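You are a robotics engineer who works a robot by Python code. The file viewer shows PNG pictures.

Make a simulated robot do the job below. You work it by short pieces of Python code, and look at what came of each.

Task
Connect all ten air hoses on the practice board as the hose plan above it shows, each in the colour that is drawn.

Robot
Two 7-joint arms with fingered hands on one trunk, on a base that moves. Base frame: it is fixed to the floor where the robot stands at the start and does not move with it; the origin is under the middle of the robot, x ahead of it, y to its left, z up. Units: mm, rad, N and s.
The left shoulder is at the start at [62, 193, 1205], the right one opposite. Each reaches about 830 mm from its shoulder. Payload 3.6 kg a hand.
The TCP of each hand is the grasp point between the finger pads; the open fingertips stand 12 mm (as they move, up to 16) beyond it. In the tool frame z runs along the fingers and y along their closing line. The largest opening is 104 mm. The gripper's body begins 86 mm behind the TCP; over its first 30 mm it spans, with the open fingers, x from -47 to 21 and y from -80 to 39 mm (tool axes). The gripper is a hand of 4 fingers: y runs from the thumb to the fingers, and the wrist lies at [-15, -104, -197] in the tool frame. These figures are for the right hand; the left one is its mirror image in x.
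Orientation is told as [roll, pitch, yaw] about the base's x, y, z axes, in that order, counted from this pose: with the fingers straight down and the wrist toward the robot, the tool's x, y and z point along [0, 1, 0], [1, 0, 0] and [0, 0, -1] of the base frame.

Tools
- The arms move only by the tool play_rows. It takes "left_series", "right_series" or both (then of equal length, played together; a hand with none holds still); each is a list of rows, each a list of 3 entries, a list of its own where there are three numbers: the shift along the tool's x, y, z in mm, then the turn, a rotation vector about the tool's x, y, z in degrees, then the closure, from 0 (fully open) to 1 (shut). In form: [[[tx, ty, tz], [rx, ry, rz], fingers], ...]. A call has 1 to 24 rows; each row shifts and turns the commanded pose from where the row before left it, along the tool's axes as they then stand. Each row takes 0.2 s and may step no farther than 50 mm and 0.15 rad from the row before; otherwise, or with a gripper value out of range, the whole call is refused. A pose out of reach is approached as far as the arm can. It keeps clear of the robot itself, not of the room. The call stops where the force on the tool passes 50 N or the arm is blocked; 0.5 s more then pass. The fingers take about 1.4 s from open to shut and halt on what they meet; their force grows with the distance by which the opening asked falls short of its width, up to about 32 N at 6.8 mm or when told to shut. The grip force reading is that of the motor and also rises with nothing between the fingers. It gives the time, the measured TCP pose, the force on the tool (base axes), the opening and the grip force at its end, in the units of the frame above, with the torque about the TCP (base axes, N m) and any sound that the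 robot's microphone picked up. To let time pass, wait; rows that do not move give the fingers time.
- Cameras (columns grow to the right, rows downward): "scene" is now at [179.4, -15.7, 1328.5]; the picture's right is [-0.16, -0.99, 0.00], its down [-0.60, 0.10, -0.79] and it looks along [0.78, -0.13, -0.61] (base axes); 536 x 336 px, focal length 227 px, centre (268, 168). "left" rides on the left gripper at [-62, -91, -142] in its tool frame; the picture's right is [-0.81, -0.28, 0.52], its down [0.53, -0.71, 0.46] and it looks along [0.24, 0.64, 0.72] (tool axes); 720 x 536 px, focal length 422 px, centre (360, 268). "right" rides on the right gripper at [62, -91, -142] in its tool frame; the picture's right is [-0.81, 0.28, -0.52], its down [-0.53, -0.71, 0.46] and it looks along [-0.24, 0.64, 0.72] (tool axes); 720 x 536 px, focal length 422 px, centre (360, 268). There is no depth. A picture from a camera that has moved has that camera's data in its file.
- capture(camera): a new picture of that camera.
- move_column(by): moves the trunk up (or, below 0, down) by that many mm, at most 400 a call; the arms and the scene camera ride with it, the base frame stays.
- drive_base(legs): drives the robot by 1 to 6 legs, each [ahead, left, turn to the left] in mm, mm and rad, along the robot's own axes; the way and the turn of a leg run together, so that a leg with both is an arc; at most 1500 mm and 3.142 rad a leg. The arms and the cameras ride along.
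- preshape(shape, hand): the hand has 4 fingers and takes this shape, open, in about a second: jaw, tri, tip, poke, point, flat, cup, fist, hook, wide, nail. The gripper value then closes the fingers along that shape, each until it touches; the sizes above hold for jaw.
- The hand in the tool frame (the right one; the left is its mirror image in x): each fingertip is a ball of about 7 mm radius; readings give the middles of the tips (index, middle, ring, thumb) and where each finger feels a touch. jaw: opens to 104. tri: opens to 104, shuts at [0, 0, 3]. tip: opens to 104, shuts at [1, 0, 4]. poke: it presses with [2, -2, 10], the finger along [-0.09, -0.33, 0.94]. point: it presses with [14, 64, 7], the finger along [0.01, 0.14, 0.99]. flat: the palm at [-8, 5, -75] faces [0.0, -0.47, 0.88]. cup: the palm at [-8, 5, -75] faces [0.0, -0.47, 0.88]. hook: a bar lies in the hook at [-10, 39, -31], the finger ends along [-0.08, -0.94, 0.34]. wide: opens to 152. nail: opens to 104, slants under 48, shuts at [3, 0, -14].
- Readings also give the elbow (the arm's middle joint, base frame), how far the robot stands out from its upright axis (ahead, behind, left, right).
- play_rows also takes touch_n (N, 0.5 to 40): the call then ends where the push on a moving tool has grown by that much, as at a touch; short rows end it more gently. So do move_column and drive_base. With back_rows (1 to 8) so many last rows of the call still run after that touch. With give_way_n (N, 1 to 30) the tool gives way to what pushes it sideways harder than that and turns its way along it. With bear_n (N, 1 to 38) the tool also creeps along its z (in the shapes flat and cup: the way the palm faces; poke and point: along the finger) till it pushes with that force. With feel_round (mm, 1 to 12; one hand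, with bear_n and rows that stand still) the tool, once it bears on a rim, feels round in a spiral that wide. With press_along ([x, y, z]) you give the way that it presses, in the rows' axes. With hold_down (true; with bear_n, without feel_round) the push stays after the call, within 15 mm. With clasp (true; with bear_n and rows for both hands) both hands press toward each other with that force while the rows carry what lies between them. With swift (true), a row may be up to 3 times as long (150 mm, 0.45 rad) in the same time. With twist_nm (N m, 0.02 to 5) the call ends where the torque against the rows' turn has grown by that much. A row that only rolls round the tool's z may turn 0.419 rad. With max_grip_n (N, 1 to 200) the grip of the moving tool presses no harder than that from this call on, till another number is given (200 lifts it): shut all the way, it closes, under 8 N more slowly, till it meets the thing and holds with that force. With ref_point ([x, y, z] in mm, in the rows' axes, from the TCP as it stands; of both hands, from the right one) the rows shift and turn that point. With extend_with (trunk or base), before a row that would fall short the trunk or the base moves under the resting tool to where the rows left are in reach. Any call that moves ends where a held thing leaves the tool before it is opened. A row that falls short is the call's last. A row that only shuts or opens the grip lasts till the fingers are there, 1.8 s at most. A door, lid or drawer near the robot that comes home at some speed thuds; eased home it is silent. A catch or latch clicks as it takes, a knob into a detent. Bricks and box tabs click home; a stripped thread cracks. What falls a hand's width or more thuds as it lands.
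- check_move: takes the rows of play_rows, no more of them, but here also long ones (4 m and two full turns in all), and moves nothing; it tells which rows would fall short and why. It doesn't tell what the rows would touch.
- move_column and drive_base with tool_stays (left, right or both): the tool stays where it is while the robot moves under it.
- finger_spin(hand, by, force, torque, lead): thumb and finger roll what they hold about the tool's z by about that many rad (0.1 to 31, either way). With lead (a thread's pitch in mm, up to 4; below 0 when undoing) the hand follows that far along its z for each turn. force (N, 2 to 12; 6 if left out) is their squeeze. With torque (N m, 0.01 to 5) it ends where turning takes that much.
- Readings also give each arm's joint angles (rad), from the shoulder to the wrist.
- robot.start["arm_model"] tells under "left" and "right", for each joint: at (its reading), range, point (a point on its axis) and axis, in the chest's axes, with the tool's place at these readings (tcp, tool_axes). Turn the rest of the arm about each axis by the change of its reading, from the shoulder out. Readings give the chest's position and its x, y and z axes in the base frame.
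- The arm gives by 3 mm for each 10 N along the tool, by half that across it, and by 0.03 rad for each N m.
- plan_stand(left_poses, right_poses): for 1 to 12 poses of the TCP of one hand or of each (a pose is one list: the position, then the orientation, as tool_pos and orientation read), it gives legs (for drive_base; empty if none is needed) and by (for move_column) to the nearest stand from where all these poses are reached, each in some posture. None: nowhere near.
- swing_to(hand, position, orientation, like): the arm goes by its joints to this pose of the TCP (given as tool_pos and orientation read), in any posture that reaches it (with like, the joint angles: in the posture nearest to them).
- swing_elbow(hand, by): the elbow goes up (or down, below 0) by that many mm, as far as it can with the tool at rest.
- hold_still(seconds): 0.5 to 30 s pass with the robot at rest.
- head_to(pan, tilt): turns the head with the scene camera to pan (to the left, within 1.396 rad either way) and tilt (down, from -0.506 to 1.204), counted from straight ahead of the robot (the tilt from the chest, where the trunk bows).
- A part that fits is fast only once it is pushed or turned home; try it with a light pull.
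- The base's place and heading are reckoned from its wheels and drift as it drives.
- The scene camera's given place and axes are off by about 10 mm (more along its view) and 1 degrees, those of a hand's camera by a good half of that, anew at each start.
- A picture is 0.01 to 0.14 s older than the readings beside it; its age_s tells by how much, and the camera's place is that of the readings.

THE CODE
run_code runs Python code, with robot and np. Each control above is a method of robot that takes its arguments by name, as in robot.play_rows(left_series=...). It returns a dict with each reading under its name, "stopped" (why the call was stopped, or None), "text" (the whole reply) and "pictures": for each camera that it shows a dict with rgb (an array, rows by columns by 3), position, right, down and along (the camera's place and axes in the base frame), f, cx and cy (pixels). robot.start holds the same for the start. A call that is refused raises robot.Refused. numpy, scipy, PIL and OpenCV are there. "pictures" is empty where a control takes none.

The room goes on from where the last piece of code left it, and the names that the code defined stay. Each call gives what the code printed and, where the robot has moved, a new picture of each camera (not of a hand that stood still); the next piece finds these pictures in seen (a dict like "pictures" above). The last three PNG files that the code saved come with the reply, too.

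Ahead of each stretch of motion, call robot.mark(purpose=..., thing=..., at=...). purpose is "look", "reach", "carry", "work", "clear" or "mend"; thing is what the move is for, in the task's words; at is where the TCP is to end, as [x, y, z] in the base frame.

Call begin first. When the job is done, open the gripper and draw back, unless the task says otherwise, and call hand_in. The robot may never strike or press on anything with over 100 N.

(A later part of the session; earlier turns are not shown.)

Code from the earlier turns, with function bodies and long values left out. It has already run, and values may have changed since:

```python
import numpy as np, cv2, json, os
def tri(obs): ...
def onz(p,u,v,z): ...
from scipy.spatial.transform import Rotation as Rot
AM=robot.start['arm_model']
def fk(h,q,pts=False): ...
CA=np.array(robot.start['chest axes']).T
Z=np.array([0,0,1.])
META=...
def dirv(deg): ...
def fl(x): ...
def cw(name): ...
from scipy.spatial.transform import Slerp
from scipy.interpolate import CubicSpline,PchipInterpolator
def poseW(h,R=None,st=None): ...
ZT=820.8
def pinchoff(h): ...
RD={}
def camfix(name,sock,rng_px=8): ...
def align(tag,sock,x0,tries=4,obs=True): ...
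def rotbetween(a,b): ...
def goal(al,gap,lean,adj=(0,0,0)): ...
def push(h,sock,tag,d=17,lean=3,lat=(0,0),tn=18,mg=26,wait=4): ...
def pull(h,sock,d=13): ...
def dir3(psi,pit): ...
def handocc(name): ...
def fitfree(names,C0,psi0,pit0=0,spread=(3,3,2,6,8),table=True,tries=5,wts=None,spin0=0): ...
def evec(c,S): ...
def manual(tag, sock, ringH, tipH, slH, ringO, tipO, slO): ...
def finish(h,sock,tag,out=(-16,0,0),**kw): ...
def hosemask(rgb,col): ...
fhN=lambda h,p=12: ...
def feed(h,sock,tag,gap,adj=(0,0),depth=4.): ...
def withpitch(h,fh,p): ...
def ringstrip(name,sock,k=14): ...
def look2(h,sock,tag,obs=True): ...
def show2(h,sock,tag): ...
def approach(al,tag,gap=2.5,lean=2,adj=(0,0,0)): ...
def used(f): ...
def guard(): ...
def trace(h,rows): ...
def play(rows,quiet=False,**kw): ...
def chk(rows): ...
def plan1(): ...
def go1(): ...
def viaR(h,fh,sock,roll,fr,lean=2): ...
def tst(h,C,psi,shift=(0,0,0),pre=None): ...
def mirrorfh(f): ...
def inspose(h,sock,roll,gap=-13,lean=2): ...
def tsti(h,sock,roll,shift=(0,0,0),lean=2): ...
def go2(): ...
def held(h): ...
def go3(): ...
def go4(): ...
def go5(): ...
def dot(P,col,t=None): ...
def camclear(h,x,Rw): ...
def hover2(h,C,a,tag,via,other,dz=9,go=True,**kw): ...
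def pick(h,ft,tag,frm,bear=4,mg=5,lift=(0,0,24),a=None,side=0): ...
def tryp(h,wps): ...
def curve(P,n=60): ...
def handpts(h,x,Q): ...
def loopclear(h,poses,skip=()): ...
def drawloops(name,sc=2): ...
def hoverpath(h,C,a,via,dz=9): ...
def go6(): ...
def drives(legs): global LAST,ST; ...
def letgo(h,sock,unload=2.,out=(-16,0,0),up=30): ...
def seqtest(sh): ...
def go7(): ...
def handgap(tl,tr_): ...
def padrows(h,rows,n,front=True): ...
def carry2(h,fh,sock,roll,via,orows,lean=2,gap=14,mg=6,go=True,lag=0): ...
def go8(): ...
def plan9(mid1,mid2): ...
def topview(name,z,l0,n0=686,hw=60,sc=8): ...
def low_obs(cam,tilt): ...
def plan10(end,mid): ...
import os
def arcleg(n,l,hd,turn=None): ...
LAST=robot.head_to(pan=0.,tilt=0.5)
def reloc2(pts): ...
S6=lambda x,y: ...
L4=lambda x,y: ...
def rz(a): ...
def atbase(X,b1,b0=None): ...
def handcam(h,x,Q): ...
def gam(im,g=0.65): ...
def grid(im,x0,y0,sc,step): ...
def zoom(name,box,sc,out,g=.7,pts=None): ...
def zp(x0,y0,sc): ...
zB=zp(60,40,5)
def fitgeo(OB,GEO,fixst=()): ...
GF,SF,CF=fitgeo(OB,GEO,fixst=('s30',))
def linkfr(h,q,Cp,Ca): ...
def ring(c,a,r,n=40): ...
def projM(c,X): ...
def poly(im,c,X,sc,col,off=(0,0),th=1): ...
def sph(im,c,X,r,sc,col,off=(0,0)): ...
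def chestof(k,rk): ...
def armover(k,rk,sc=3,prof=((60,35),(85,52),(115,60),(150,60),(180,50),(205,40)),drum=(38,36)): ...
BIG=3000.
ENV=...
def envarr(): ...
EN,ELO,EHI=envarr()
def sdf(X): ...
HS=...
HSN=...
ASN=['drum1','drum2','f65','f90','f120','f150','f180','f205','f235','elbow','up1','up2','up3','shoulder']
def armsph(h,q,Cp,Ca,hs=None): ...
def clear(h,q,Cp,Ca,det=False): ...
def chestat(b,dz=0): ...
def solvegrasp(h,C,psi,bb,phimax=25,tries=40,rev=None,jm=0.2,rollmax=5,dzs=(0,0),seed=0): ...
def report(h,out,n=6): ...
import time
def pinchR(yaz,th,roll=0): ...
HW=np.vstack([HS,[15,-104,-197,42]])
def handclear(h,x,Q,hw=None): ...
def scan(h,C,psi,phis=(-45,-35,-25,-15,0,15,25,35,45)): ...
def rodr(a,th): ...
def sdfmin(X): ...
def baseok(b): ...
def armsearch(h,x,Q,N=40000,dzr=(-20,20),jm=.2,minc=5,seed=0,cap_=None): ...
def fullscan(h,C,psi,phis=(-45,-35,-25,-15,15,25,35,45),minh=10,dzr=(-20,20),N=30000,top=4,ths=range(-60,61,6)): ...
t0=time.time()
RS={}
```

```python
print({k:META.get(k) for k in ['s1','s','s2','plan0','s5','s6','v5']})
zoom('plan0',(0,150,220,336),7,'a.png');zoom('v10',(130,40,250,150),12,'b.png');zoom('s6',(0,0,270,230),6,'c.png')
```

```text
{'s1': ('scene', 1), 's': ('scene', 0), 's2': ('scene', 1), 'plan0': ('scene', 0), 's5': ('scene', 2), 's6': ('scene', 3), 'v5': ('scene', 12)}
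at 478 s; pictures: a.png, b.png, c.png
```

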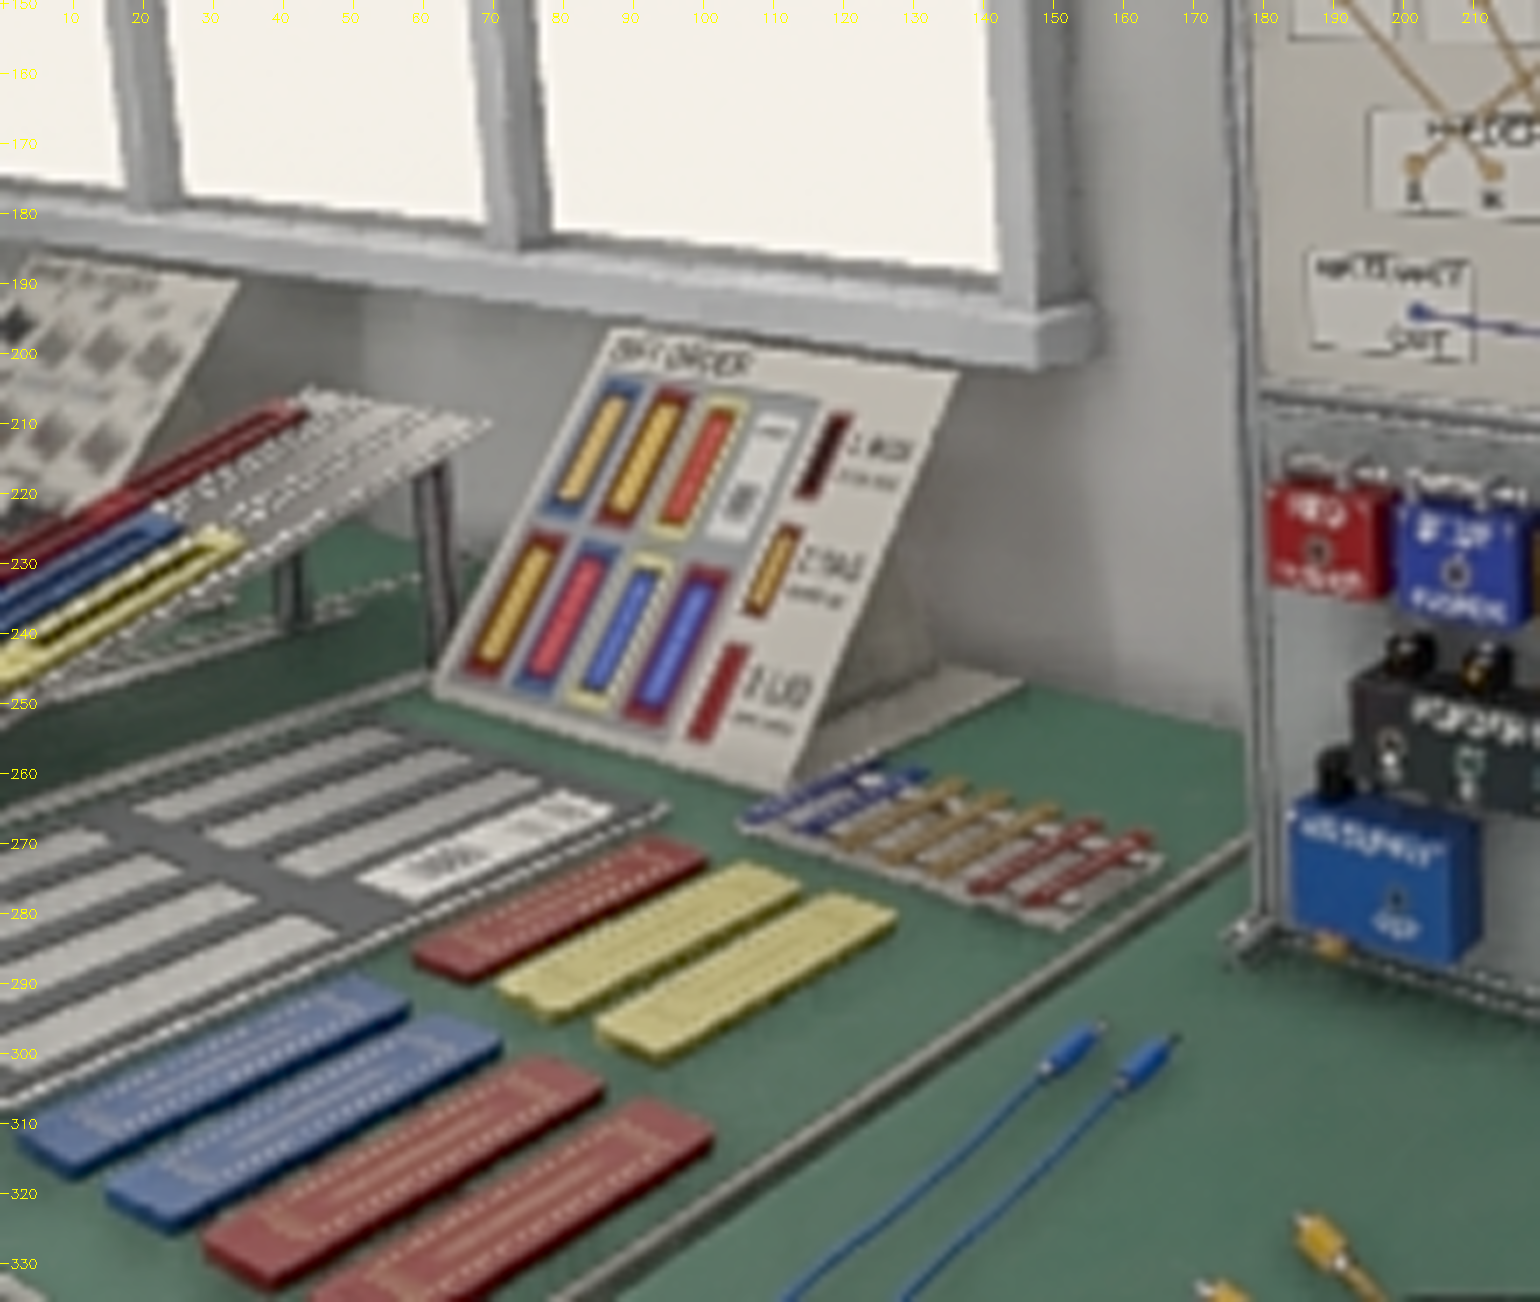

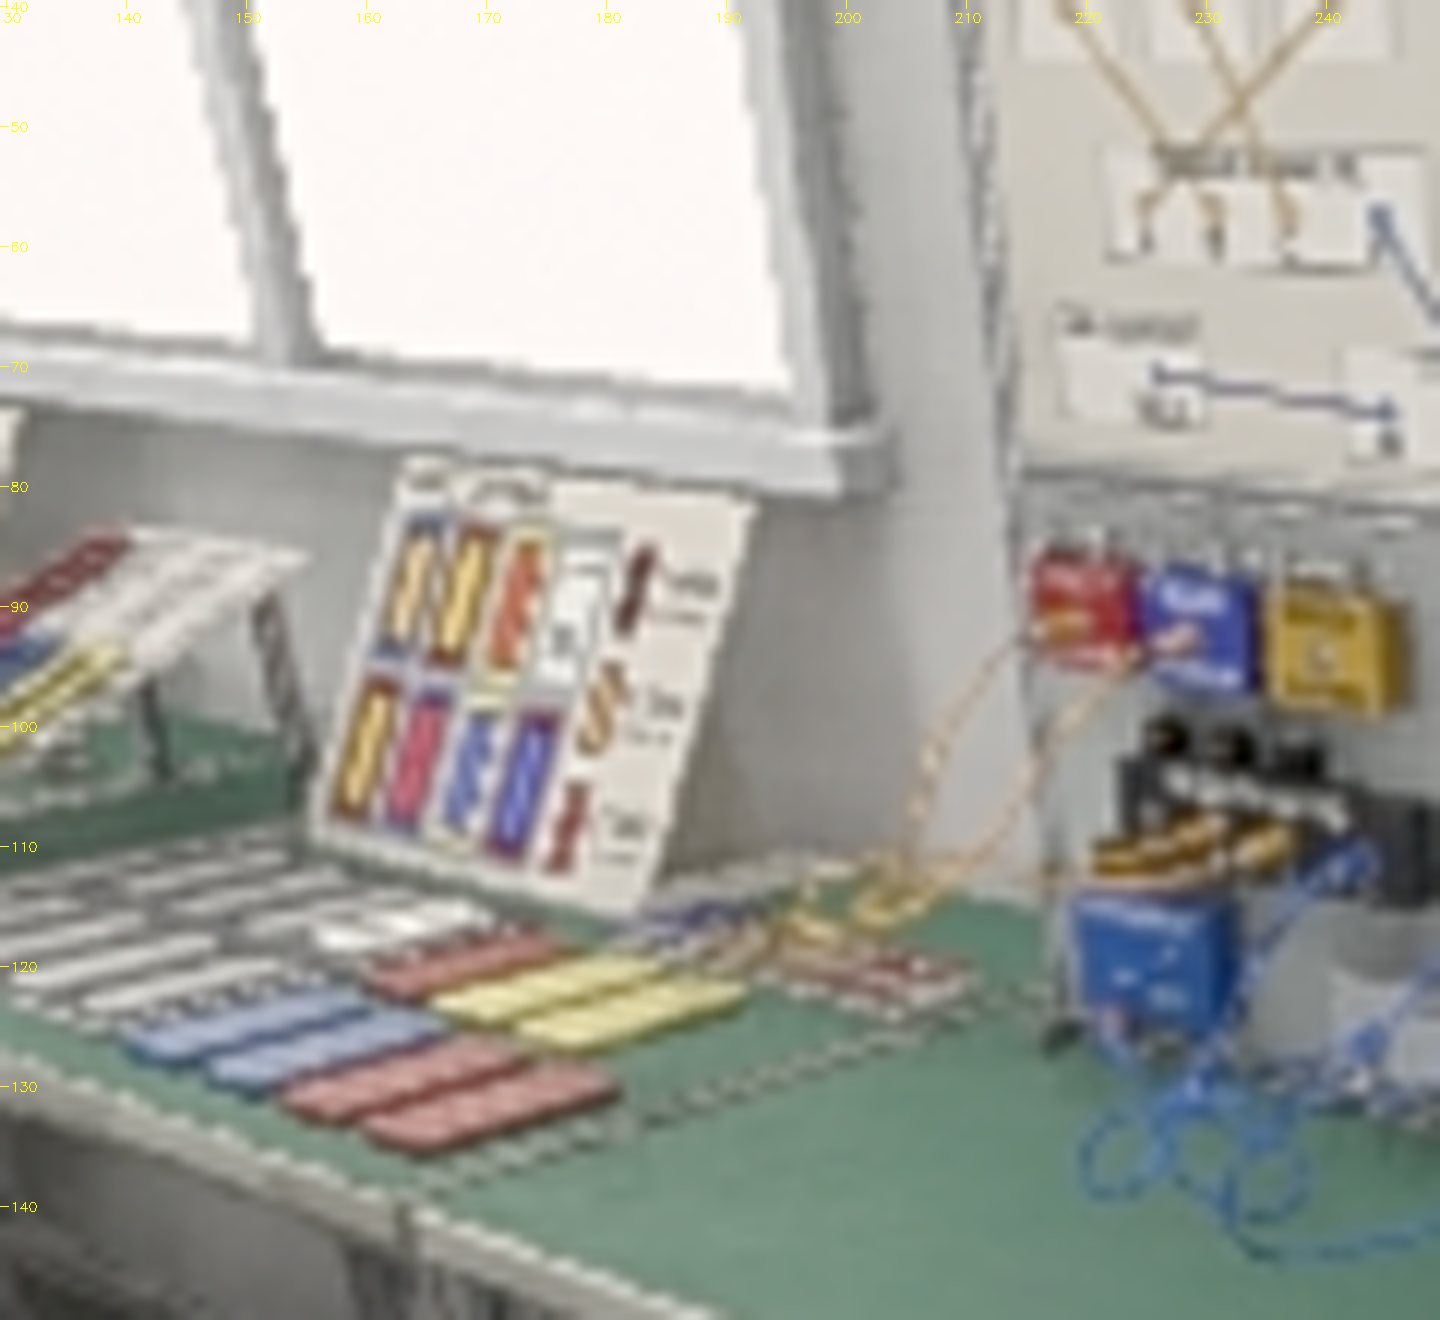

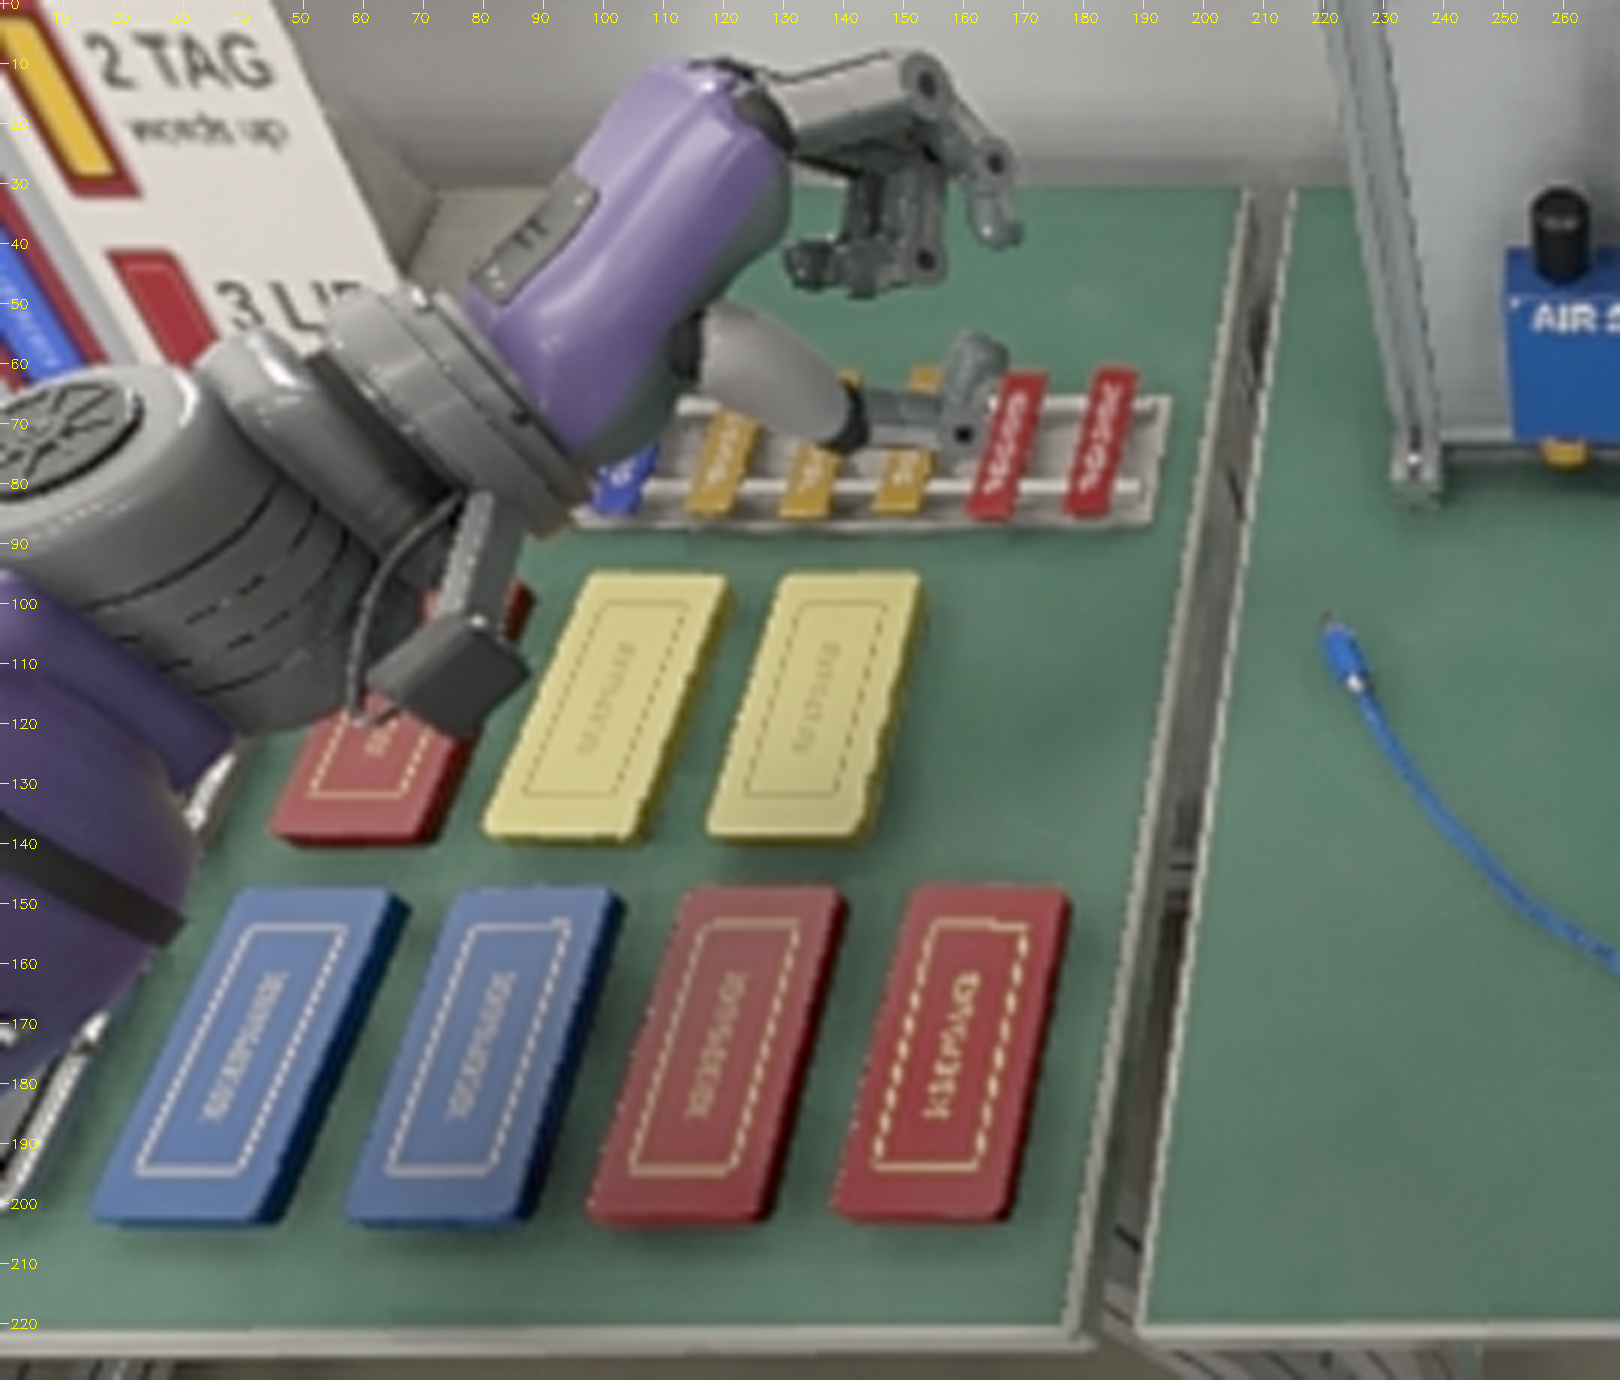

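```python
a=cw('plan0');b=CF['v10'];c6=cw('s6');pa=zp(0,150,7);pb=zp(130,40,12);pc=zp(0,0,6)
print('sill front top',tri([(a,)+pa(1035,315),(b,)+pb(838,440),(CF['v14'],)+zB(775,958)]),'bottom',tri([(a,)+pa(1040,368),(b,)+pb(843,492),(CF['v14'],)+zB(762,985)]))
print('card top',tri([(a,)+pa(958,372),(b,)+pb(757,498),(CF['v14'],)+zB(712,975)]),'card foot',onz(a,*pa(785,795),ZT).round(0),onz(a,*pa(1025,683),ZT).round(0))
print('tray',[onz(c6,*pc(*q),ZT+4).round(0) for q in [(1170,398),(1150,525),(575,525)]],'foot L',onz(c6,*pc(1392,503),ZT).round(0),onz(c6,*pc(1440,503),ZT).round(0),'bench L',onz(c6,*pc(1140,1325),ZT).round(0),onz(c6,*pc(1293,190),ZT).round(0),onz(c6,*pc(1250,190),ZT).round(0))
ENV['sill']=((835,680,1095),(912,BIG,1140));ENV['winframe']=((850,700,1130),(912,BIG,BIG));ENV['card']=((670,775,ZT),(912,1120,1075));ENV['tray']=((655,495,ZT),(745,780,845));ENV['lids']=((335,475,ZT),(645,800,845))
EN,ELO,EHI=envarr()
t0=time.time()
for nm,C,psi in [('K3a',(813,242),72),('K3b',(856,232),72)]:
    for h in ['left','right']:
        print(nm,h);RS[nm,h]=fullscan(h,C,psi,minh=5,N=60000);print('   ',round(time.time()-t0))
```

```text
sill front top (array([ 875.96,  732.76, 1136.71]), [8.1, 8.4, 0.8]) bottom (array([ 876.48,  731.56, 1104.11]), [8.8, 6.1, 7.3])
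card top (array([ 845.23,  782.63, 1097.12]), [4.9, 5.1, 1.6]) card foot [722. 825. 821.] [914. 826. 821.]
tray [array([755., 502., 825.]), array([676., 501., 825.]), array([677., 758., 825.])] foot L [693. 394. 821.] [693. 372. 821.] bench L [319. 459. 821.] [910. 459. 821.] [910. 481. 821.]
K3a left
    2
K3a right
  |phi| 15 clear 16 hand 16 ('cam', 'footL') arm 21 yaz,phi,th (-33, -15, 54) base [180. 774.  20.] dz -16 q [ 1.45  0.33  1.53  0.69 -2.17 -0.66  0.21]
  |phi| 15 clear 9 hand 18 ('drum', 'board') arm 9 yaz,phi,th (-33, -15, 48) base [246. 819.   0.] dz 11 q [ 1.65  0.12  1.98  0.61  0.2   0.5  -2.63]
  |phi| 25 clear 2 hand 23 ('cam', 'footL') arm 2 yaz,phi,th (-43, -25, 48) base [242. 791.   0.] dz -5 q [ 1.61  0.16  1.77  0.36  0.42  0.86 -2.57]
    11
K3b left
    12
K3b right
    16
at 478 s; pictures: none, as the robot has not moved
```

```python
def track(h,q0,poses,Cp,Ca,W=None,sub=2,bias=None):
    # least-change follower along a list of (x,Q) in the frame of Cp,Ca
    q=np.array(q0,float);rgq=np.array(AM[h]['range']);W=np.ones(7) if W is None else W;out=[]
    for x,Q in poses:
        xt=Ca.T@(x-Cp);Rt=Ca.T@Q
        for k in range(4):
            xx,RR,P,A=fk(h,q,True);e=np.r_[(xt-xx)/300,Rot.from_matrix(Rt@RR.T).as_rotvec()];J=np.vstack([np.cross(A,xx-P).T/300,A.T])
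            Ji=(J*W).T@np.linalg.inv((J*W)@J.T+1e-5*np.eye(6));dq=Ji@e
            if bias is not None and k==0: dq+=(np.eye(7)-Ji@J)@bias(q)
            q=np.clip(q+dq,rgq[:,0],rgq[:,1])
        out.append(q.copy())
    return out
def straight(h,qa,qb,n=12):
    xa,Qa=fk(h,qa);xb,Qb=fk(h,qb);sl=Slerp([0,1],Rot.from_matrix([Qa,Qb]))
    return [(xa+(xb-xa)*t,sl(t).as_matrix()) for t in np.linspace(0,1,n+1)[1:]],np.linalg.norm(xb-xa),np.degrees(Rot.from_matrix(Qa.T@Qb).magnitude())
I3=np.eye(3);O3=np.zeros(3)
seq=sorted({R['time_s']:R for R in RD.values()}.items());seq=[R for t,R in seq]+[LAST]
for h in ['left','right']:
    for Ra,Rb in zip(seq[:-1],seq[1:]):
        qa,qb=np.array(Ra[h+'_joint angles']),np.array(Rb[h+'_joint angles']);ps,d,an=straight(h,qa,qb)
        if 20<d<330 and an<25:
            q=track(h,qa,ps,O3,I3)[-1];Ea,Eb,Ec=[fk(h,v,True)[2][3] for v in(qa,qb,q)];rgq=np.array(AM[h]['range'])
            print(h[0],Ra['time_s'],Rb['time_s'],'d',round(d),'an',round(an),'elbow moved',round(np.linalg.norm(Eb-Ea)),'pred err',round(np.linalg.norm(Eb-Ec)),'dq',(qb-q).round(2),'q',qb.round(1))
```

```text
l 57.3 58.3 d 23 an 0 elbow moved 6 pred err 1 dq [-0.   -0.    0.   -0.   -0.01  0.   -0.  ] q [ 0.8  0.1 -0.6  1.7 -0.6 -1.9  2.1]
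l 58.3 61.5 d 110 an 17 elbow moved 92 pred err 6 dq [ 0.01  0.02 -0.02  0.    0.03 -0.01  0.02] q [ 1.  -0.2 -0.5  1.5 -0.4 -2.   2.1]
l 109.0 110.9 d 194 an 4 elbow moved 151 pred err 90 dq [ 0.13  0.28 -0.24 -0.    0.2  -0.18  0.28] q [ 0.6  0.2 -0.6  1.9 -0.5 -1.6  1.8]
l 161.3 170.9 d 142 an 0 elbow moved 127 pred err 4 dq [ 0.02 -0.01 -0.01 -0.   -0.03  0.    0.03] q [-0.7  1.2  0.6  2.1 -0.1  0.6  1.3]
l 177.6 178.7 d 23 an 0 elbow moved 10 pred err 1 dq [-0. -0.  0. -0.  0. -0. -0.] q [ 0.6  1.  -0.5  2.   0.4 -0.9  1.4]
l 191.7 194.1 d 86 an 0 elbow moved 76 pred err 1 dq [-0.01 -0.    0.01 -0.   -0.   -0.   -0.  ] q [ 1.6  0.5 -1.1  1.9  1.  -1.9  2.9]
l 203.5 204.5 d 24 an 0 elbow moved 12 pred err 1 dq [-0.01 -0.    0.01 -0.   -0.01 -0.   -0.  ] q [ 1.4  0.5 -1.3  1.5  0.4 -1.9  2.9]
l 215.6 217.2 d 34 an 1 elbow moved 22 pred err 1 dq [-0.   -0.    0.01 -0.   -0.   -0.   -0.  ] q [ 2.   0.4 -1.2  1.5  1.3 -1.8  2.8]
l 226.0 227.0 d 23 an 0 elbow moved 17 pred err 0 dq [ 0.  0. -0.  0.  0. -0. -0.] q [ 1.5  1.7 -1.9  2.2  0.1 -0.2  1.8]
l 238.6 240.3 d 36 an 0 elbow moved 29 pred err 4 dq [ 0.02  0.01 -0.03  0.    0.02  0.02  0.01] q [ 1.8  0.5 -1.2  1.5  1.1 -1.7  2.6]
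l 244.9 246.9 d 51 an 0 elbow moved 34 pred err 2 dq [ 0.01  0.   -0.02  0.   -0.    0.01  0.01] q [ 1.5  0.9 -1.5  1.7  0.8 -0.5  1.2]
l 251.6 252.9 d 22 an 0 elbow moved 9 pred err 2 dq [-0.01 -0.    0.01 -0.   -0.   -0.   -0.01] q [ 1.2  0.9 -1.3  2.   0.2 -1.2  2.1]
l 259.7 261.8 d 84 an 15 elbow moved 75 pred err 3 dq [-0.01 -0.01  0.02 -0.   -0.01 -0.01 -0.01] q [ 1.6  0.4 -1.   1.5  0.9 -1.8  2.6]
l 269.0 270.7 d 40 an 0 elbow moved 26 pred err 1 dq [-0.   -0.    0.01 -0.   -0.   -0.   -0.  ] q [ 1.6  0.5 -1.   1.6  1.  -1.8  2.6]
l 277.2 278.3 d 23 an 0 elbow moved 11 pred err 2 dq [-0.01 -0.    0.01 -0.    0.   -0.   -0.01] q [ 1.4  0.5 -1.5  1.9  0.5 -0.9  1.4]
l 289.6 291.5 d 44 an 0 elbow moved 25 pred err 3 dq [ 0.01  0.01 -0.01  0.    0.01  0.    0.01] q [ 1.3  0.1 -1.   1.5  0.3 -1.9  2.7]
l 352.0 354.7 d 40 an 0 elbow moved 11 pred err 1 dq [-0. -0.  0. -0. -0. -0. -0.] q [ 1.1  0.2 -1.4  2.   0.1 -1.2  1.7]
l 358.6 359.6 d 21 an 0 elbow moved 7 pred err 2 dq [-0.01 -0.    0.01 -0.   -0.   -0.   -0.01] q [ 1.1  0.3 -1.4  2.   0.2 -1.2  1.6]
l 371.6 373.4 d 37 an 0 elbow moved 27 pred err 3 dq [ 0.01  0.01 -0.01  0.    0.01  0.01  0.01] q [ 1.6  0.4 -0.8  1.4  0.8 -1.8  2.4]
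l 377.0 379.1 d 68 an 0 elbow moved 34 pred err 0 dq [ 0.  0. -0.  0.  0.  0.  0.] q [ 1.1  0.5 -1.5  2.2  0.  -1.3  1.8]
l 379.1 381.8 d 151 an 21 elbow moved 33 pred err 0 dq [-0. -0.  0. -0. -0. -0. -0.] q [ 1.1  0.6 -1.3  2.   0.1 -1.3  2. ]
l 391.6 392.9 d 22 an 0 elbow moved 10 pred err 2 dq [-0.01 -0.    0.01 -0.    0.   -0.   -0.01] q [ 1.2  0.8 -1.4  2.   0.4 -0.9  1.6]
l 406.1 407.9 d 38 an 0 elbow moved 25 pred err 1 dq [-0.   -0.    0.01 -0.   -0.01 -0.   -0.  ] q [ 1.9  0.8 -0.9  1.1  1.1 -1.8  1.9]
l 414.9 415.9 d 23 an 0 elbow moved 9 pred err 1 dq [-0. -0.  0. -0.  0. -0. -0.] q [ 1.2  0.6 -1.4  2.   0.9 -0.8  0.7]
l 430.7 432.6 d 44 an 0 elbow moved 30 pred err 2 dq [ 0.01  0.   -0.01  0.    0.01  0.    0.01] q [ 1.5  0.2 -1.2  1.3  0.4 -1.9  2.6]
r 83.3 84.5 d 80 an 10 elbow moved 60 pred err 1 dq [-0. -0.  0. -0. -0. -0. -0.] q [ 0.3  0.3 -0.2  2.2  0.3 -1.2  0.7]
r 87.1 88.1 d 24 an 0 elbow moved 9 pred err 0 dq [-0. -0.  0. -0. -0. -0. -0.] q [ 0.3  0.3 -0.2  2.2  0.4 -1.2  0.7]
r 97.9 101.2 d 63 an 1 elbow moved 63 pred err 31 dq [ 0.09  0.08 -0.14  0.    0.11  0.09  0.08] q [ 1.5  0.6 -0.9  1.8  1.  -1.9  2.6]
r 252.9 259.7 d 162 an 0 elbow moved 169 pred err 0 dq [-0.07 -0.    0.07  0.    0.01  0.   -0.01] q [ 1.1  1.6 -0.8  2.4 -0.4 -0.2  2.1]
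r 259.7 261.8 d 197 an 3 elbow moved 184 pred err 3 dq [-0.02 -0.01  0.02 -0.    0.04  0.01 -0.05] q [ 1.   1.  -0.9  2.  -0.5 -0.2  1.7]
r 270.7 274.5 d 229 an 10 elbow moved 162 pred err 237 dq [ 0.33  0.82 -0.88 -0.   -0.85 -1.05  1.19] q [ 0.1  1.5 -0.6  2.1 -1.7 -0.7  2.9]
r 299.2 300.3 d 22 an 0 elbow moved 7 pred err 2 dq [-0.01 -0.    0.01  0.    0.   -0.   -0.01] q [ 0.7  0.7 -0.9  2.3  0.1 -1.2  1.5]
r 311.8 313.5 d 42 an 1 elbow moved 26 pred err 2 dq [-0.   -0.01  0.01  0.   -0.01 -0.   -0.01] q [ 1.1  0.2 -0.7  1.6  0.3 -1.8  2.5]
r 319.9 320.9 d 22 an 0 elbow moved 15 pred err 0 dq [-0. -0.  0. -0.  0. -0. -0.] q [ 0.7  1.3 -0.8  2.1  1.3 -0.5  0.3]
r 320.9 325.1 d 105 an 18 elbow moved 93 pred err 1 dq [-0.   -0.    0.01 -0.    0.   -0.   -0.  ] q [ 0.6  1.  -0.7  2.4  0.6 -1.   1.2]
r 338.7 340.6 d 37 an 0 elbow moved 30 pred err 5 dq [ 0.02  0.   -0.03  0.    0.03  0.01  0.01] q [ 1.8  0.1 -1.3  1.1  0.8 -1.8  2.5]
r 359.6 364.2 d 295 an 6 elbow moved 258 pred err 28 dq [-0.14  0.01  0.17  0.    0.06  0.04 -0.16] q [ 1.7  0.8 -1.6  1.9 -0.3 -0.6  1.9]
r 373.4 377.0 d 143 an 24 elbow moved 95 pred err 1 dq [-0.    0.    0.   -0.    0.01  0.   -0.01] q [ 2.1  0.9 -1.7  2.  -0.1 -0.1  1.8]
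r 384.6 388.0 d 111 an 0 elbow moved 83 pred err 3 dq [-0.01  0.01  0.01  0.    0.    0.   -0.01] q [ 1.6  0.7 -2.1  2.4 -0.1 -1.3  2.3]
r 407.9 412.6 d 316 an 16 elbow moved 224 pred err 21 dq [-0.21  0.05  0.27  0.   -0.06  0.08  0.02] q [ 1.5  1.3 -2.1  1.9 -1.8 -1.   2.9]
r 415.9 421.8 d 23 an 0 elbow moved 6 pred err 1 dq [-0.01  0.    0.01  0.   -0.    0.    0.  ] q [ 1.5  1.3 -2.1  1.9 -1.7 -0.9  2.8]
r 446.0 477.9 d 233 an 0 elbow moved 141 pred err 4 dq [-0.06 -0.    0.05  0.   -0.01 -0.01  0.01] q [ 1.8  1.8 -1.7  2.4 -1.4 -0.2  2.7]
at 478 s; pictures: none, as the robot has not moved
```

```python
seenw={}
for k,R in RD.items():
    for h in ['left']:
        if R[h+'_shape']=='nail': seenw.setdefault(round(R[h+'_grip_width']/3),(k,R[h+'_grip_width'],R[h+'_gripper_force'],R[h+'_fingertips']))
for w in sorted(seenw): print(seenw[w])
for k in ['b3c','b4c','b6c','y3c','b7c','b5c','k1c','k2c']:
    h=META[k][0];R=RD[k];x,Q=poseW(h,R,META[k][1]);f=np.array(R[h+'_fingertips']);print(k,h,'tip heights',((x+f@Q.T)[[0,3],2]-ZT).round(1),R[h+'_grip_width'],R[h+'_gripper_force'],R.get(h+'_touch'))
```

```text
('a8h', 4.4, 17.8, [[-4.7, 8.2, -13.3], [8.2, -2.3, -59.2], [25.0, -4.4, -65.8], [-0.2, -11.7, -15.4]])
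('l17', 7.1, 3.2, [[-4.4, 9.0, -14.0], [9.6, -4.0, -54.1], [25.1, -6.0, -61.7], [-3.1, -12.3, -15.3]])
('l16', 9.2, 4.9, [[-3.5, 10.9, -12.8], [9.0, -3.8, -47.9], [25.1, -7.1, -55.4], [-2.6, -14.2, -14.7]])
('k2c', 10.8, 1.1, [[-3.6, 11.8, -13.4], [8.5, -3.1, -47.3], [24.7, -7.9, -54.4], [-2.6, -14.0, -15.3]])
('y3A', 19.1, 0.2, [[-4.0, 11.4, -17.1], [8.9, -4.1, -49.0], [25.2, -6.9, -57.4], [-2.0, -15.3, -17.4]])
('y2c', 22.0, 0.1, [[-3.7, 18.6, -14.2], [9.0, -4.5, -46.6], [24.2, -7.7, -55.1], [-2.0, -19.0, -15.4]])
('r7', 23.7, 0.0, [[-1.4, 19.1, -13.2], [8.3, -3.5, -47.2], [25.2, -6.9, -54.8], [-1.9, -19.7, -14.3]])
('l29', 26.2, 0.1, [[-1.7, 19.8, -14.2], [9.5, -4.0, -48.0], [24.9, -7.2, -56.1], [-2.3, -20.9, -15.5]])
('b6A', 36.7, 1.5, [[-2.6, 22.1, -13.8], [9.0, -4.5, -46.6], [24.2, -7.7, -55.1], [-2.0, -26.3, -13.8]])
('b3N', 70.2, 0.0, [[0.8, 41.3, 2.0], [8.1, -3.5, -47.4], [24.4, -6.4, -55.1], [0.0, -42.6, 2.4]])
b3c left tip heights [7.  8.2] 10.9 2.4 [[0.8, 11.3, -9.5], None, None, [0.0, -13.1, -9.5]]
b4c left tip heights [6.7 9.5] 8.9 3.9 [[-0.2, 8.9, -8.6], None, None, [-0.6, -11.8, -9.1]]
b6c left tip heights [6.7 7.9] 10.0 4.5 [[0.2, 10.4, -8.9], None, None, [0.2, -11.3, -10.6]]
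y3c left tip heights [7.7 7.6] 10.2 5.2 [[-0.1, 11.6, -9.7], None, None, [0.2, -11.6, -9.3]]
b7c left tip heights [7.4 9.2] 10.1 4.4 [[0.0, 8.6, -9.8], None, None, [-0.8, -12.2, -9.2]]
b5c right tip heights [5.6 7.2] 8.5 5.0 [[0.2, 9.1, -9.0], None, None, [1.1, -10.3, -10.9]]
k1c left tip heights [10.   9.2] 7.2 4.8 [[-3.4, 5.0, -10.8], None, None, [-3.7, -7.4, -11.4]]
k2c left tip heights [7.3 8.5] 10.8 1.1 [[1.2, 11.9, -9.1], None, None, [1.1, -13.2, -9.7]]
at 478 s; pictures: none, as the robot has not moved
```

```python
HS0=HS.copy();HSw=HS.copy();HSw[0,1]=26;HSw[1,1]=42;HSw[2,1]=52;HSw[11,1]=-27;HSw[12,1]=-51;HSw[13,1]=-52;HS=HSw
HW=np.vstack([HS,[15,-104,-197,42]])
def cma(f,x0,sig,iters=40,lam=20,seed=0,verbose=False):
    r_=np.random.default_rng(seed);n=len(x0);mu=lam//2;w=np.log(mu+.5)-np.log(np.arange(1,mu+1));w/=w.sum();me=1/(w**2).sum()
    cc=(4+me/n)/(n+4+2*me/n);cs=(me+2)/(n+me+5);c1=2/((n+1.3)**2+me);cm=min(1-c1,2*(me-2+1/me)/((n+2)**2+me));ds=1+cs
    m=np.zeros(n);s=1.;C=np.eye(n);pc=np.zeros(n);ps=np.zeros(n);x0=np.array(x0,float);sig=np.array(sig,float);best=(f(x0),x0)
    for it in range(iters):
        D,Bm=np.linalg.eigh(C);D=np.sqrt(np.maximum(D,1e-12));z=r_.normal(size=(lam,n));y=(z*D)@Bm.T;X=x0+(m+s*y)*sig;F_=np.array([f(x) for x in X]);o=np.argsort(F_)
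        if F_[o[0]]<best[0]: best=(F_[o[0]],X[o[0]])
        yw=w@y[o[:mu]];m=m+s*yw;ps=(1-cs)*ps+np.sqrt(cs*(2-cs)*me)*(Bm@((Bm.T@yw)/D));pc=(1-cc)*pc+np.sqrt(cc*(2-cc)*me)*yw
        C=(1-c1-cm)*C+c1*np.outer(pc,pc)+cm*(y[o[:mu]].T*w)@y[o[:mu]];s*=np.exp(cs/ds*(np.linalg.norm(ps)/np.sqrt(n)-1))
    return best
_AMc={h:(np.array(AM[h]['axis'])/np.linalg.norm(AM[h]['axis'],axis=1)[:,None],np.array(AM[h]['point']),np.array(AM[h]['at']),np.array(AM[h]['tcp']),np.array(AM[h]['tool_axes']).T) for h in AM}
_K={h:np.array([[[0,-a[2],a[1]],[a[2],0,-a[0]],[-a[1],a[0],0]] for a in v[0]]) for h,v in _AMc.items()};_KK={h:v@v for h,v in _K.items()}
def fkf(h,q):
    Ax,Pp,at,tcp,T0=_AMc[h];th=q-at;Ri=I3+np.sin(th)[:,None,None]*_K[h]+(1-np.cos(th))[:,None,None]*_KK[h];ti=Pp-(Ri@Pp[:,:,None])[:,:,0]
    R=I3;t=O3;P=np.empty((7,3));A=np.empty((7,3))
    for i in range(7): P[i]=R@Pp[i]+t;A[i]=R@Ax[i];t=R@ti[i]+t;R=R@Ri[i]
    return R@tcp+t,R@T0,P,A
def jac(xx,P,A):
    d=xx-P;return np.vstack([(A[:,1]*d[:,2]-A[:,2]*d[:,1])/300,(A[:,2]*d[:,0]-A[:,0]*d[:,2])/300,(A[:,0]*d[:,1]-A[:,1]*d[:,0])/300,A.T])
I6=np.eye(6)
def ikstep(h,q,xt,Rt,n=2,lam=1e-4):
    for k in range(n):
        xx,RR,P,A=fkf(h,q);M=Rt@RR.T;e=np.array([*((xt-xx)/300),(M[2,1]-M[1,2])/2,(M[0,2]-M[2,0])/2,(M[1,0]-M[0,1])/2]);J=jac(xx,P,A)
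        dq=J.T@np.linalg.solve(J@J.T+lam*I6,e);q=q+dq*min(1,.5/(np.abs(dq).max()+1e-9))
    return q,np.linalg.norm(e)*300
def swivel(h,q,s,xt,Rt):
    n=max(1,int(abs(s)/.12)+1);prev=None
    for k in range(n):
        xx,RR,P,A=fkf(h,q);N=np.linalg.svd(jac(xx,P,A))[2][-1];ax=P[5]-P[1];dE=(np.cross(A[:3],P[3]-P[:3])*N[:3,None]).sum(0)
        N=N*np.sign(dE@np.cross(ax,P[3]-P[1]));q,_=ikstep(h,q+N*s/n,xt,Rt,1)
    return ikstep(h,q,xt,Rt,2)
def pathposes(wps,step=30.,ang=.12):
    P=np.array([w[0] for w in wps]);Rr=Rot.from_matrix([w[1] for w in wps]);seg=np.maximum(np.maximum(np.linalg.norm(np.diff(P,axis=0),axis=1)/step,(Rr[:-1].inv()*Rr[1:]).magnitude()/ang),1e-3)
    T=np.r_[0,np.cumsum(seg)];tt=np.linspace(0,T[-1],int(np.ceil(T[-1]))+1);return list(zip(PchipInterpolator(T,P)(tt),Slerp(T,Rr)(tt).as_matrix()))
def sim(h,q,poses,Cp,Ca):
    qs=[];er=0
    for x,Q in poses:
        q,e=ikstep(h,q,Ca.T@(x-Cp),Ca.T@Q);qs.append(q);er=max(er,e)
    return np.array(qs),er
RAD_ARM=np.array([37,37,43,54,60,54,44,42,52,67,62,60,58,68.]);FD=np.array([65,90,120,150,180,205.])
def spheres(h,qs,Cp,Ca):
    hs=HS[:,:3]*[1 if h=='left' else -1,1,1];X=[]
    for q in qs:
        x,Q,P,A=fkf(h,q);f=P[5]-P[4];f/=np.linalg.norm(f)
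        X.append(np.vstack([x+hs@Q.T,P[5]+A[5]*14,P[5]-A[5]*14,P[5]-FD[:,None]*f,(P[4]+P[3])/2,P[3],P[2]+np.array([[.66],[.33],[0]])*(P[3]-P[2]),P[1]]))
    return Cp+np.array(X)@Ca.T,np.r_[HS[:,3],RAD_ARM]
def pathclear(h,qs,Cp,Ca):
    X,r=spheres(h,qs,Cp,Ca);D=sdf(X.reshape(-1,3)).reshape(len(qs),len(r),-1)-r[None,:,None];tb=np.delete(D[:,:17,0],[0,11],1).min(1);D[:,:17,0]=99;return D,tb
def showpath(h,qs,Cp,Ca,every=1):
    D,tb=pathclear(h,qs,Cp,Ca);nm=HSN+ASN;rgq=np.array(AM[h]['range'])
    for k in sorted(set(range(0,len(qs),every))|{len(qs)-1}):
        o=np.dstack(np.unravel_index(np.argsort(D[k].ravel()),D[k].shape))[0][:3];x,Q,P,A=fkf(h,qs[k])
        print(k,'tcp',(Cp+Ca@x).round(0),'elb',(Cp+Ca@P[3]).round(0),'q',qs[k].round(2),' '.join('%s/%s %d'%(nm[i],EN[j],D[k,i,j]) for i,j in o),'tb %.1f'%tb[k])
def gpose(h,C,yaz,th,dz=0):
    Q=pinchR(yaz,th);return np.array([C[0],C[1],ZT+8+dz])-Q@pinchoff(h),Q
def rv(v): return Rot.from_rotvec(np.radians(v)).as_matrix()
# seeds at the wished heading
xY,QY=gpose('left',(800,-168),43,-46)
o=[a for a in armsearch('left',xY,QY,N=400000,dzr=(-6,6),minc=10) if -31<a[0][2]<1]
print(len(o));sd=[]
for a in o:
    if not any(np.abs(a[1][3:]-s[1][3:]).max()<.5 and a[0][2]==s[0][2] for s in sd): sd.append(a)
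for a in sd[:24]: print(a[0].round(0),a[1].round(2),round(a[3]),round(a[4],2),'elbow',linkfr('left',a[1],*chestat(a[0]))[2][3].round(0))
```

```text
86
[ 449. -833.  -30.] [-0.64  1.85 -0.85  1.45 -2.58  0.56 -0.83] 17 0.28 elbow [ 810. -467. 1219.]
[ 474. -857.  -20.] [-0.82  2.02 -0.66  1.45 -2.58  0.56 -0.83] 17 0.28 elbow [ 810. -467. 1219.]
[ 395. -795.  -10.] [ 1.81  0.26  2.18  1.45 -0.03 -0.1  -2.51] 17 0.38 elbow [ 791. -567. 1132.]
[ 504. -876.  -10.] [-0.9   2.18 -0.56  1.45 -2.58  0.56 -0.83] 17 0.25 elbow [ 810. -467. 1219.]
[ 366. -776.  -20.] [ 1.8   0.43  2.22  1.45 -0.03 -0.1  -2.51] 17 0.35 elbow [ 791. -567. 1132.]
[ 536. -890.    0.] [-0.95  2.35 -0.51  1.45 -2.58  0.56 -0.83] 17 0.21 elbow [ 810. -467. 1219.]
[ 495. -953.    0.] [ 1.64  0.54  2.15  0.99 -0.76 -0.15 -1.85] 16 0.42 elbow [ 792. -581. 1099.]
[ 463. -939.  -10.] [ 1.6   0.7   2.23  0.99 -0.76 -0.15 -1.85] 16 0.34 elbow [ 792. -581. 1099.]
[ 471. -924.    0.] [1.63 0.4  2.03 1.09 2.22 0.19 1.58] 16 0.53 elbow [ 788. -587. 1092.]
[ 439. -910.  -10.] [1.6  0.56 2.11 1.09 2.22 0.19 1.58] 16 0.46 elbow [ 788. -587. 1092.]
[ 433. -919.  -20.] [ 1.52  0.85  2.33  0.99 -0.76 -0.15 -1.85] 16 0.23 elbow [ 792. -581. 1099.]
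[ 410. -891.  -20.] [1.54 0.72 2.2  1.09 2.22 0.19 1.58] 16 0.37 elbow [ 788. -587. 1092.]
[ 384. -867.  -30.] [1.46 0.87 2.32 1.09 2.22 0.19 1.58] 16 0.24 elbow [ 788. -587. 1092.]
[ 345. -763.  -30.] [ 1.65  0.56  2.2   1.42 -0.76 -0.15 -1.65] 15 0.37 elbow [ 788. -582. 1102.]
[ 477. -805.  -20.] [ 1.07  0.22  1.8   1.67 -0.56 -0.71 -1.17] 14 0.62 elbow [ 795. -615.  961.]
[ 383. -758.  -10.] [ 1.92  0.24  2.33  1.5   1.11 -0.18  2.54] 15 0.23 elbow [ 786. -538. 1160.]
[ 506. -825.  -10.] [ 1.09  0.12  1.66  1.67 -0.56 -0.71 -1.17] 14 0.52 elbow [ 795. -615.  961.]
[ 470. -917.    0.] [ 1.55  0.33  1.9   1.14 -0.97 -0.28 -1.35] 13 0.67 elbow [ 786. -597. 1071.]
[ 438. -903.  -10.] [ 1.52  0.49  1.98  1.14 -0.97 -0.28 -1.35] 13 0.58 elbow [ 786. -597. 1071.]
[ 522. -989.    0.] [1.65 0.72 2.32 0.82 2.46 0.09 1.01] 14 0.25 elbow [ 785. -575. 1110.]
[ 409. -884.  -20.] [ 1.46  0.64  2.09  1.14 -0.97 -0.28 -1.35] 13 0.48 elbow [ 786. -597. 1071.]
[ 485. -938.    0.] [ 1.8   0.54  2.27  1.08 -0.03 -0.11 -2.79] 14 0.21 elbow [ 794. -567. 1134.]
[ 421. -803.  -30.] [-0.78  1.96 -0.72  1.5   0.67 -0.57  2.3 ] 13 0.37 elbow [ 807. -463. 1220.]
[ 447. -827.  -20.] [-0.88  2.13 -0.61  1.5   0.67 -0.57  2.3 ] 13 0.27 elbow [ 808. -463. 1220.]
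at 478 s; pictures: none, as the robot has not moved
```

```python
def mkexit(h,C,p):
    # p: yaz, th, then 3 via points (dn, dz, rotvec) at set depths
    xg,Qg=gpose(h,C,p[0],p[1]);w=[(xg,Qg),(xg+[0,0,22],Qg)]
    for i,L in enumerate(LVIA):
        v=p[2+5*i:7+5*i];w.append((np.array([v[0],L,v[1]]),rv(v[2:5])@Qg))
    return w
def evalp(h,C,seed,z,det=False,yr=(36,46)):
    b=z[:3];Cp,Ca=chestat(b);w=mkexit(h,C,z[4:]);xt,Rt=Ca.T@(w[0][0]-Cp),Ca.T@w[0][1]
    q,e=ikstep(h,seed,xt,Rt,5);q,e=swivel(h,q,z[3],xt,Rt);qs,er=sim(h,q,pathposes(w,step=34,ang=.14),Cp,Ca)
    if det: return b,w,qs,Cp,Ca
    D,tb=pathclear(h,qs,Cp,Ca);rgq=np.array(AM[h]['range']);mg=np.minimum(qs-rgq[:,0],rgq[:,1]-qs);mg[:,3]-=.15
    d=D.min(2).ravel();soft=-4*np.log(np.exp(-np.clip(d,-200,80)/4).sum())
    pen=150*np.maximum(0,.25-mg).max(0).sum()+5*max(0,.8-tb.min())+3*max(0,er-2)+3*max(0,e-.5)+(0 if baseok(b[None])[0] else 40)+3*max(0,z[4]-yr[1],yr[0]-z[4])+30*max(0,np.abs(np.diff(qs,axis=0)).max()-.3)
    pen+=1.2*np.abs(np.diff(qs,axis=0)).sum()*.5+.02*np.abs(z[5])
    return -soft+pen
LVIA=(-300,-440,-520)
o=[a for a in armsearch('left',xY,QY,N=400000,dzr=(-6,6),minc=12) if -81<a[0][2]<1];sd=[]
for a in o:
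    if not any(np.abs(a[1]-s[1]).max()<.9 for s in sd): sd.append(a)
for a in sd[:14]: print(a[0].round(0),a[1].round(2),round(a[3]),round(a[4],2),'elbow',linkfr('left',a[1],*chestat(a[0]))[2][3].round(0))
z0=lambda a:np.r_[a[0],0,43,-46,815,880,0,0,0,800,910,0,0,-10,730,940,0,0,-25]
t0=time.time();print(evalp('left',(800,-168),sd[0][1],z0(sd[0])),time.time()-t0)
```

```text
[ 449. -833.  -30.] [-0.64  1.85 -0.85  1.45 -2.58  0.56 -0.83] 17 0.28 elbow [ 810. -467. 1219.]
[ 449. -833.  -30.] [ 2.5   1.29  2.29  1.45 -2.58  0.56 -0.83] 17 0.27 elbow [ 810. -467. 1219.]
[ 395. -795.  -10.] [ 1.81  0.26  2.18  1.45 -0.03 -0.1  -2.51] 17 0.38 elbow [ 791. -567. 1132.]
[ 471. -924.    0.] [1.63 0.4  2.03 1.09 2.22 0.19 1.58] 16 0.53 elbow [ 788. -587. 1092.]
[ 434. -845.    0.] [ 1.9   0.27  2.29  1.34 -2.36  0.14 -0.38] 16 0.28 elbow [ 789. -550. 1154.]
[ 477. -805.  -20.] [ 1.07  0.22  1.8   1.67 -0.56 -0.71 -1.17] 14 0.62 elbow [ 795. -615.  961.]
[ 383. -758.  -10.] [ 1.92  0.24  2.33  1.5   1.11 -0.18  2.54] 15 0.23 elbow [ 786. -538. 1160.]
[ 388. -838.  -60.] [-0.27  1.22 -1.9   0.82  2.46  0.09  1.01] 14 0.4 elbow [ 785. -575. 1110.]
[ 421. -803.  -30.] [-0.78  1.96 -0.72  1.5   0.67 -0.57  2.3 ] 13 0.37 elbow [ 807. -463. 1220.]
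258.3418664415376 0.0213167667388916
at 478 s; pictures: none, as the robot has not moved
```

```python
print(os.cpu_count())
sigz=np.r_[25,25,6,.15,2,3,8,15,4,4,4,12,25,6,6,6,20,30,8,8,8]
seeds=[sd[7],(np.array([400,-840,-60.]),np.array([-0.44,1.21,-1.57,0.79,1.14,-0.07,2.17])),sd[0],sd[3],sd[8]]
OPT=[];t0=time.time()
for a in seeds:
    f,z=cma(lambda z:evalp('left',(800,-168),a[1],z),z0(a),sigz,iters=60,lam=18);OPT.append((f,z,a[1]))
    b,w,qs,Cp,Ca=evalp('left',(800,-168),a[1],z,True);D,tb=pathclear('left',qs,Cp,Ca)
    print(round(f,1),'min clear',D.min().round(1),'base',b.round(0),'yaz,th',z[4:6].round(0),'q0',qs[0].round(2),'qE',qs[-1].round(2),round(time.time()-t0))
```

```text
2
31.4 min clear -12.8 base [ 411. -862.  -41.] yaz,th [ 44. -27.] q0 [ 0.14  1.57 -1.97  1.06  2.27  0.29  0.94] qE [ 0.09  2.13 -1.62  1.89  1.31  0.77  1.75] 27
27.7 min clear -9.7 base [ 340. -790.  -47.] yaz,th [ 42. -44.] q0 [ 0.09  1.66 -1.59  1.22  0.88 -0.4   2.03] qE [ 0.59  2.26 -1.4   2.07  1.91 -0.45  1.09] 58
16.3 min clear -0.2 base [ 320. -754.  -52.] yaz,th [ 44. -45.] q0 [-0.3   1.66 -1.28  1.24 -2.03  0.38 -1.18] qE [ 0.09  2.06 -1.    2.09 -1.69  0.7  -0.69] 83
32.9 min clear -21.6 base [ 345. -793.  -15.] yaz,th [ 43. -27.] q0 [1.81 0.45 2.12 1.36 2.29 0.41 1.61] qE [ 2.25 -0.01  2.23  1.87  1.84  1.08  1.31] 108
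23.7 min clear -4.2 base [ 371. -845.  -41.] yaz,th [ 41. -51.] q0 [-0.31  1.61 -1.12  1.08  0.93 -0.47  1.79] qE [ 0.01  2.21 -1.11  2.11  0.63 -0.25  2.14] 132
at 478 s; pictures: none, as the robot has not moved
```

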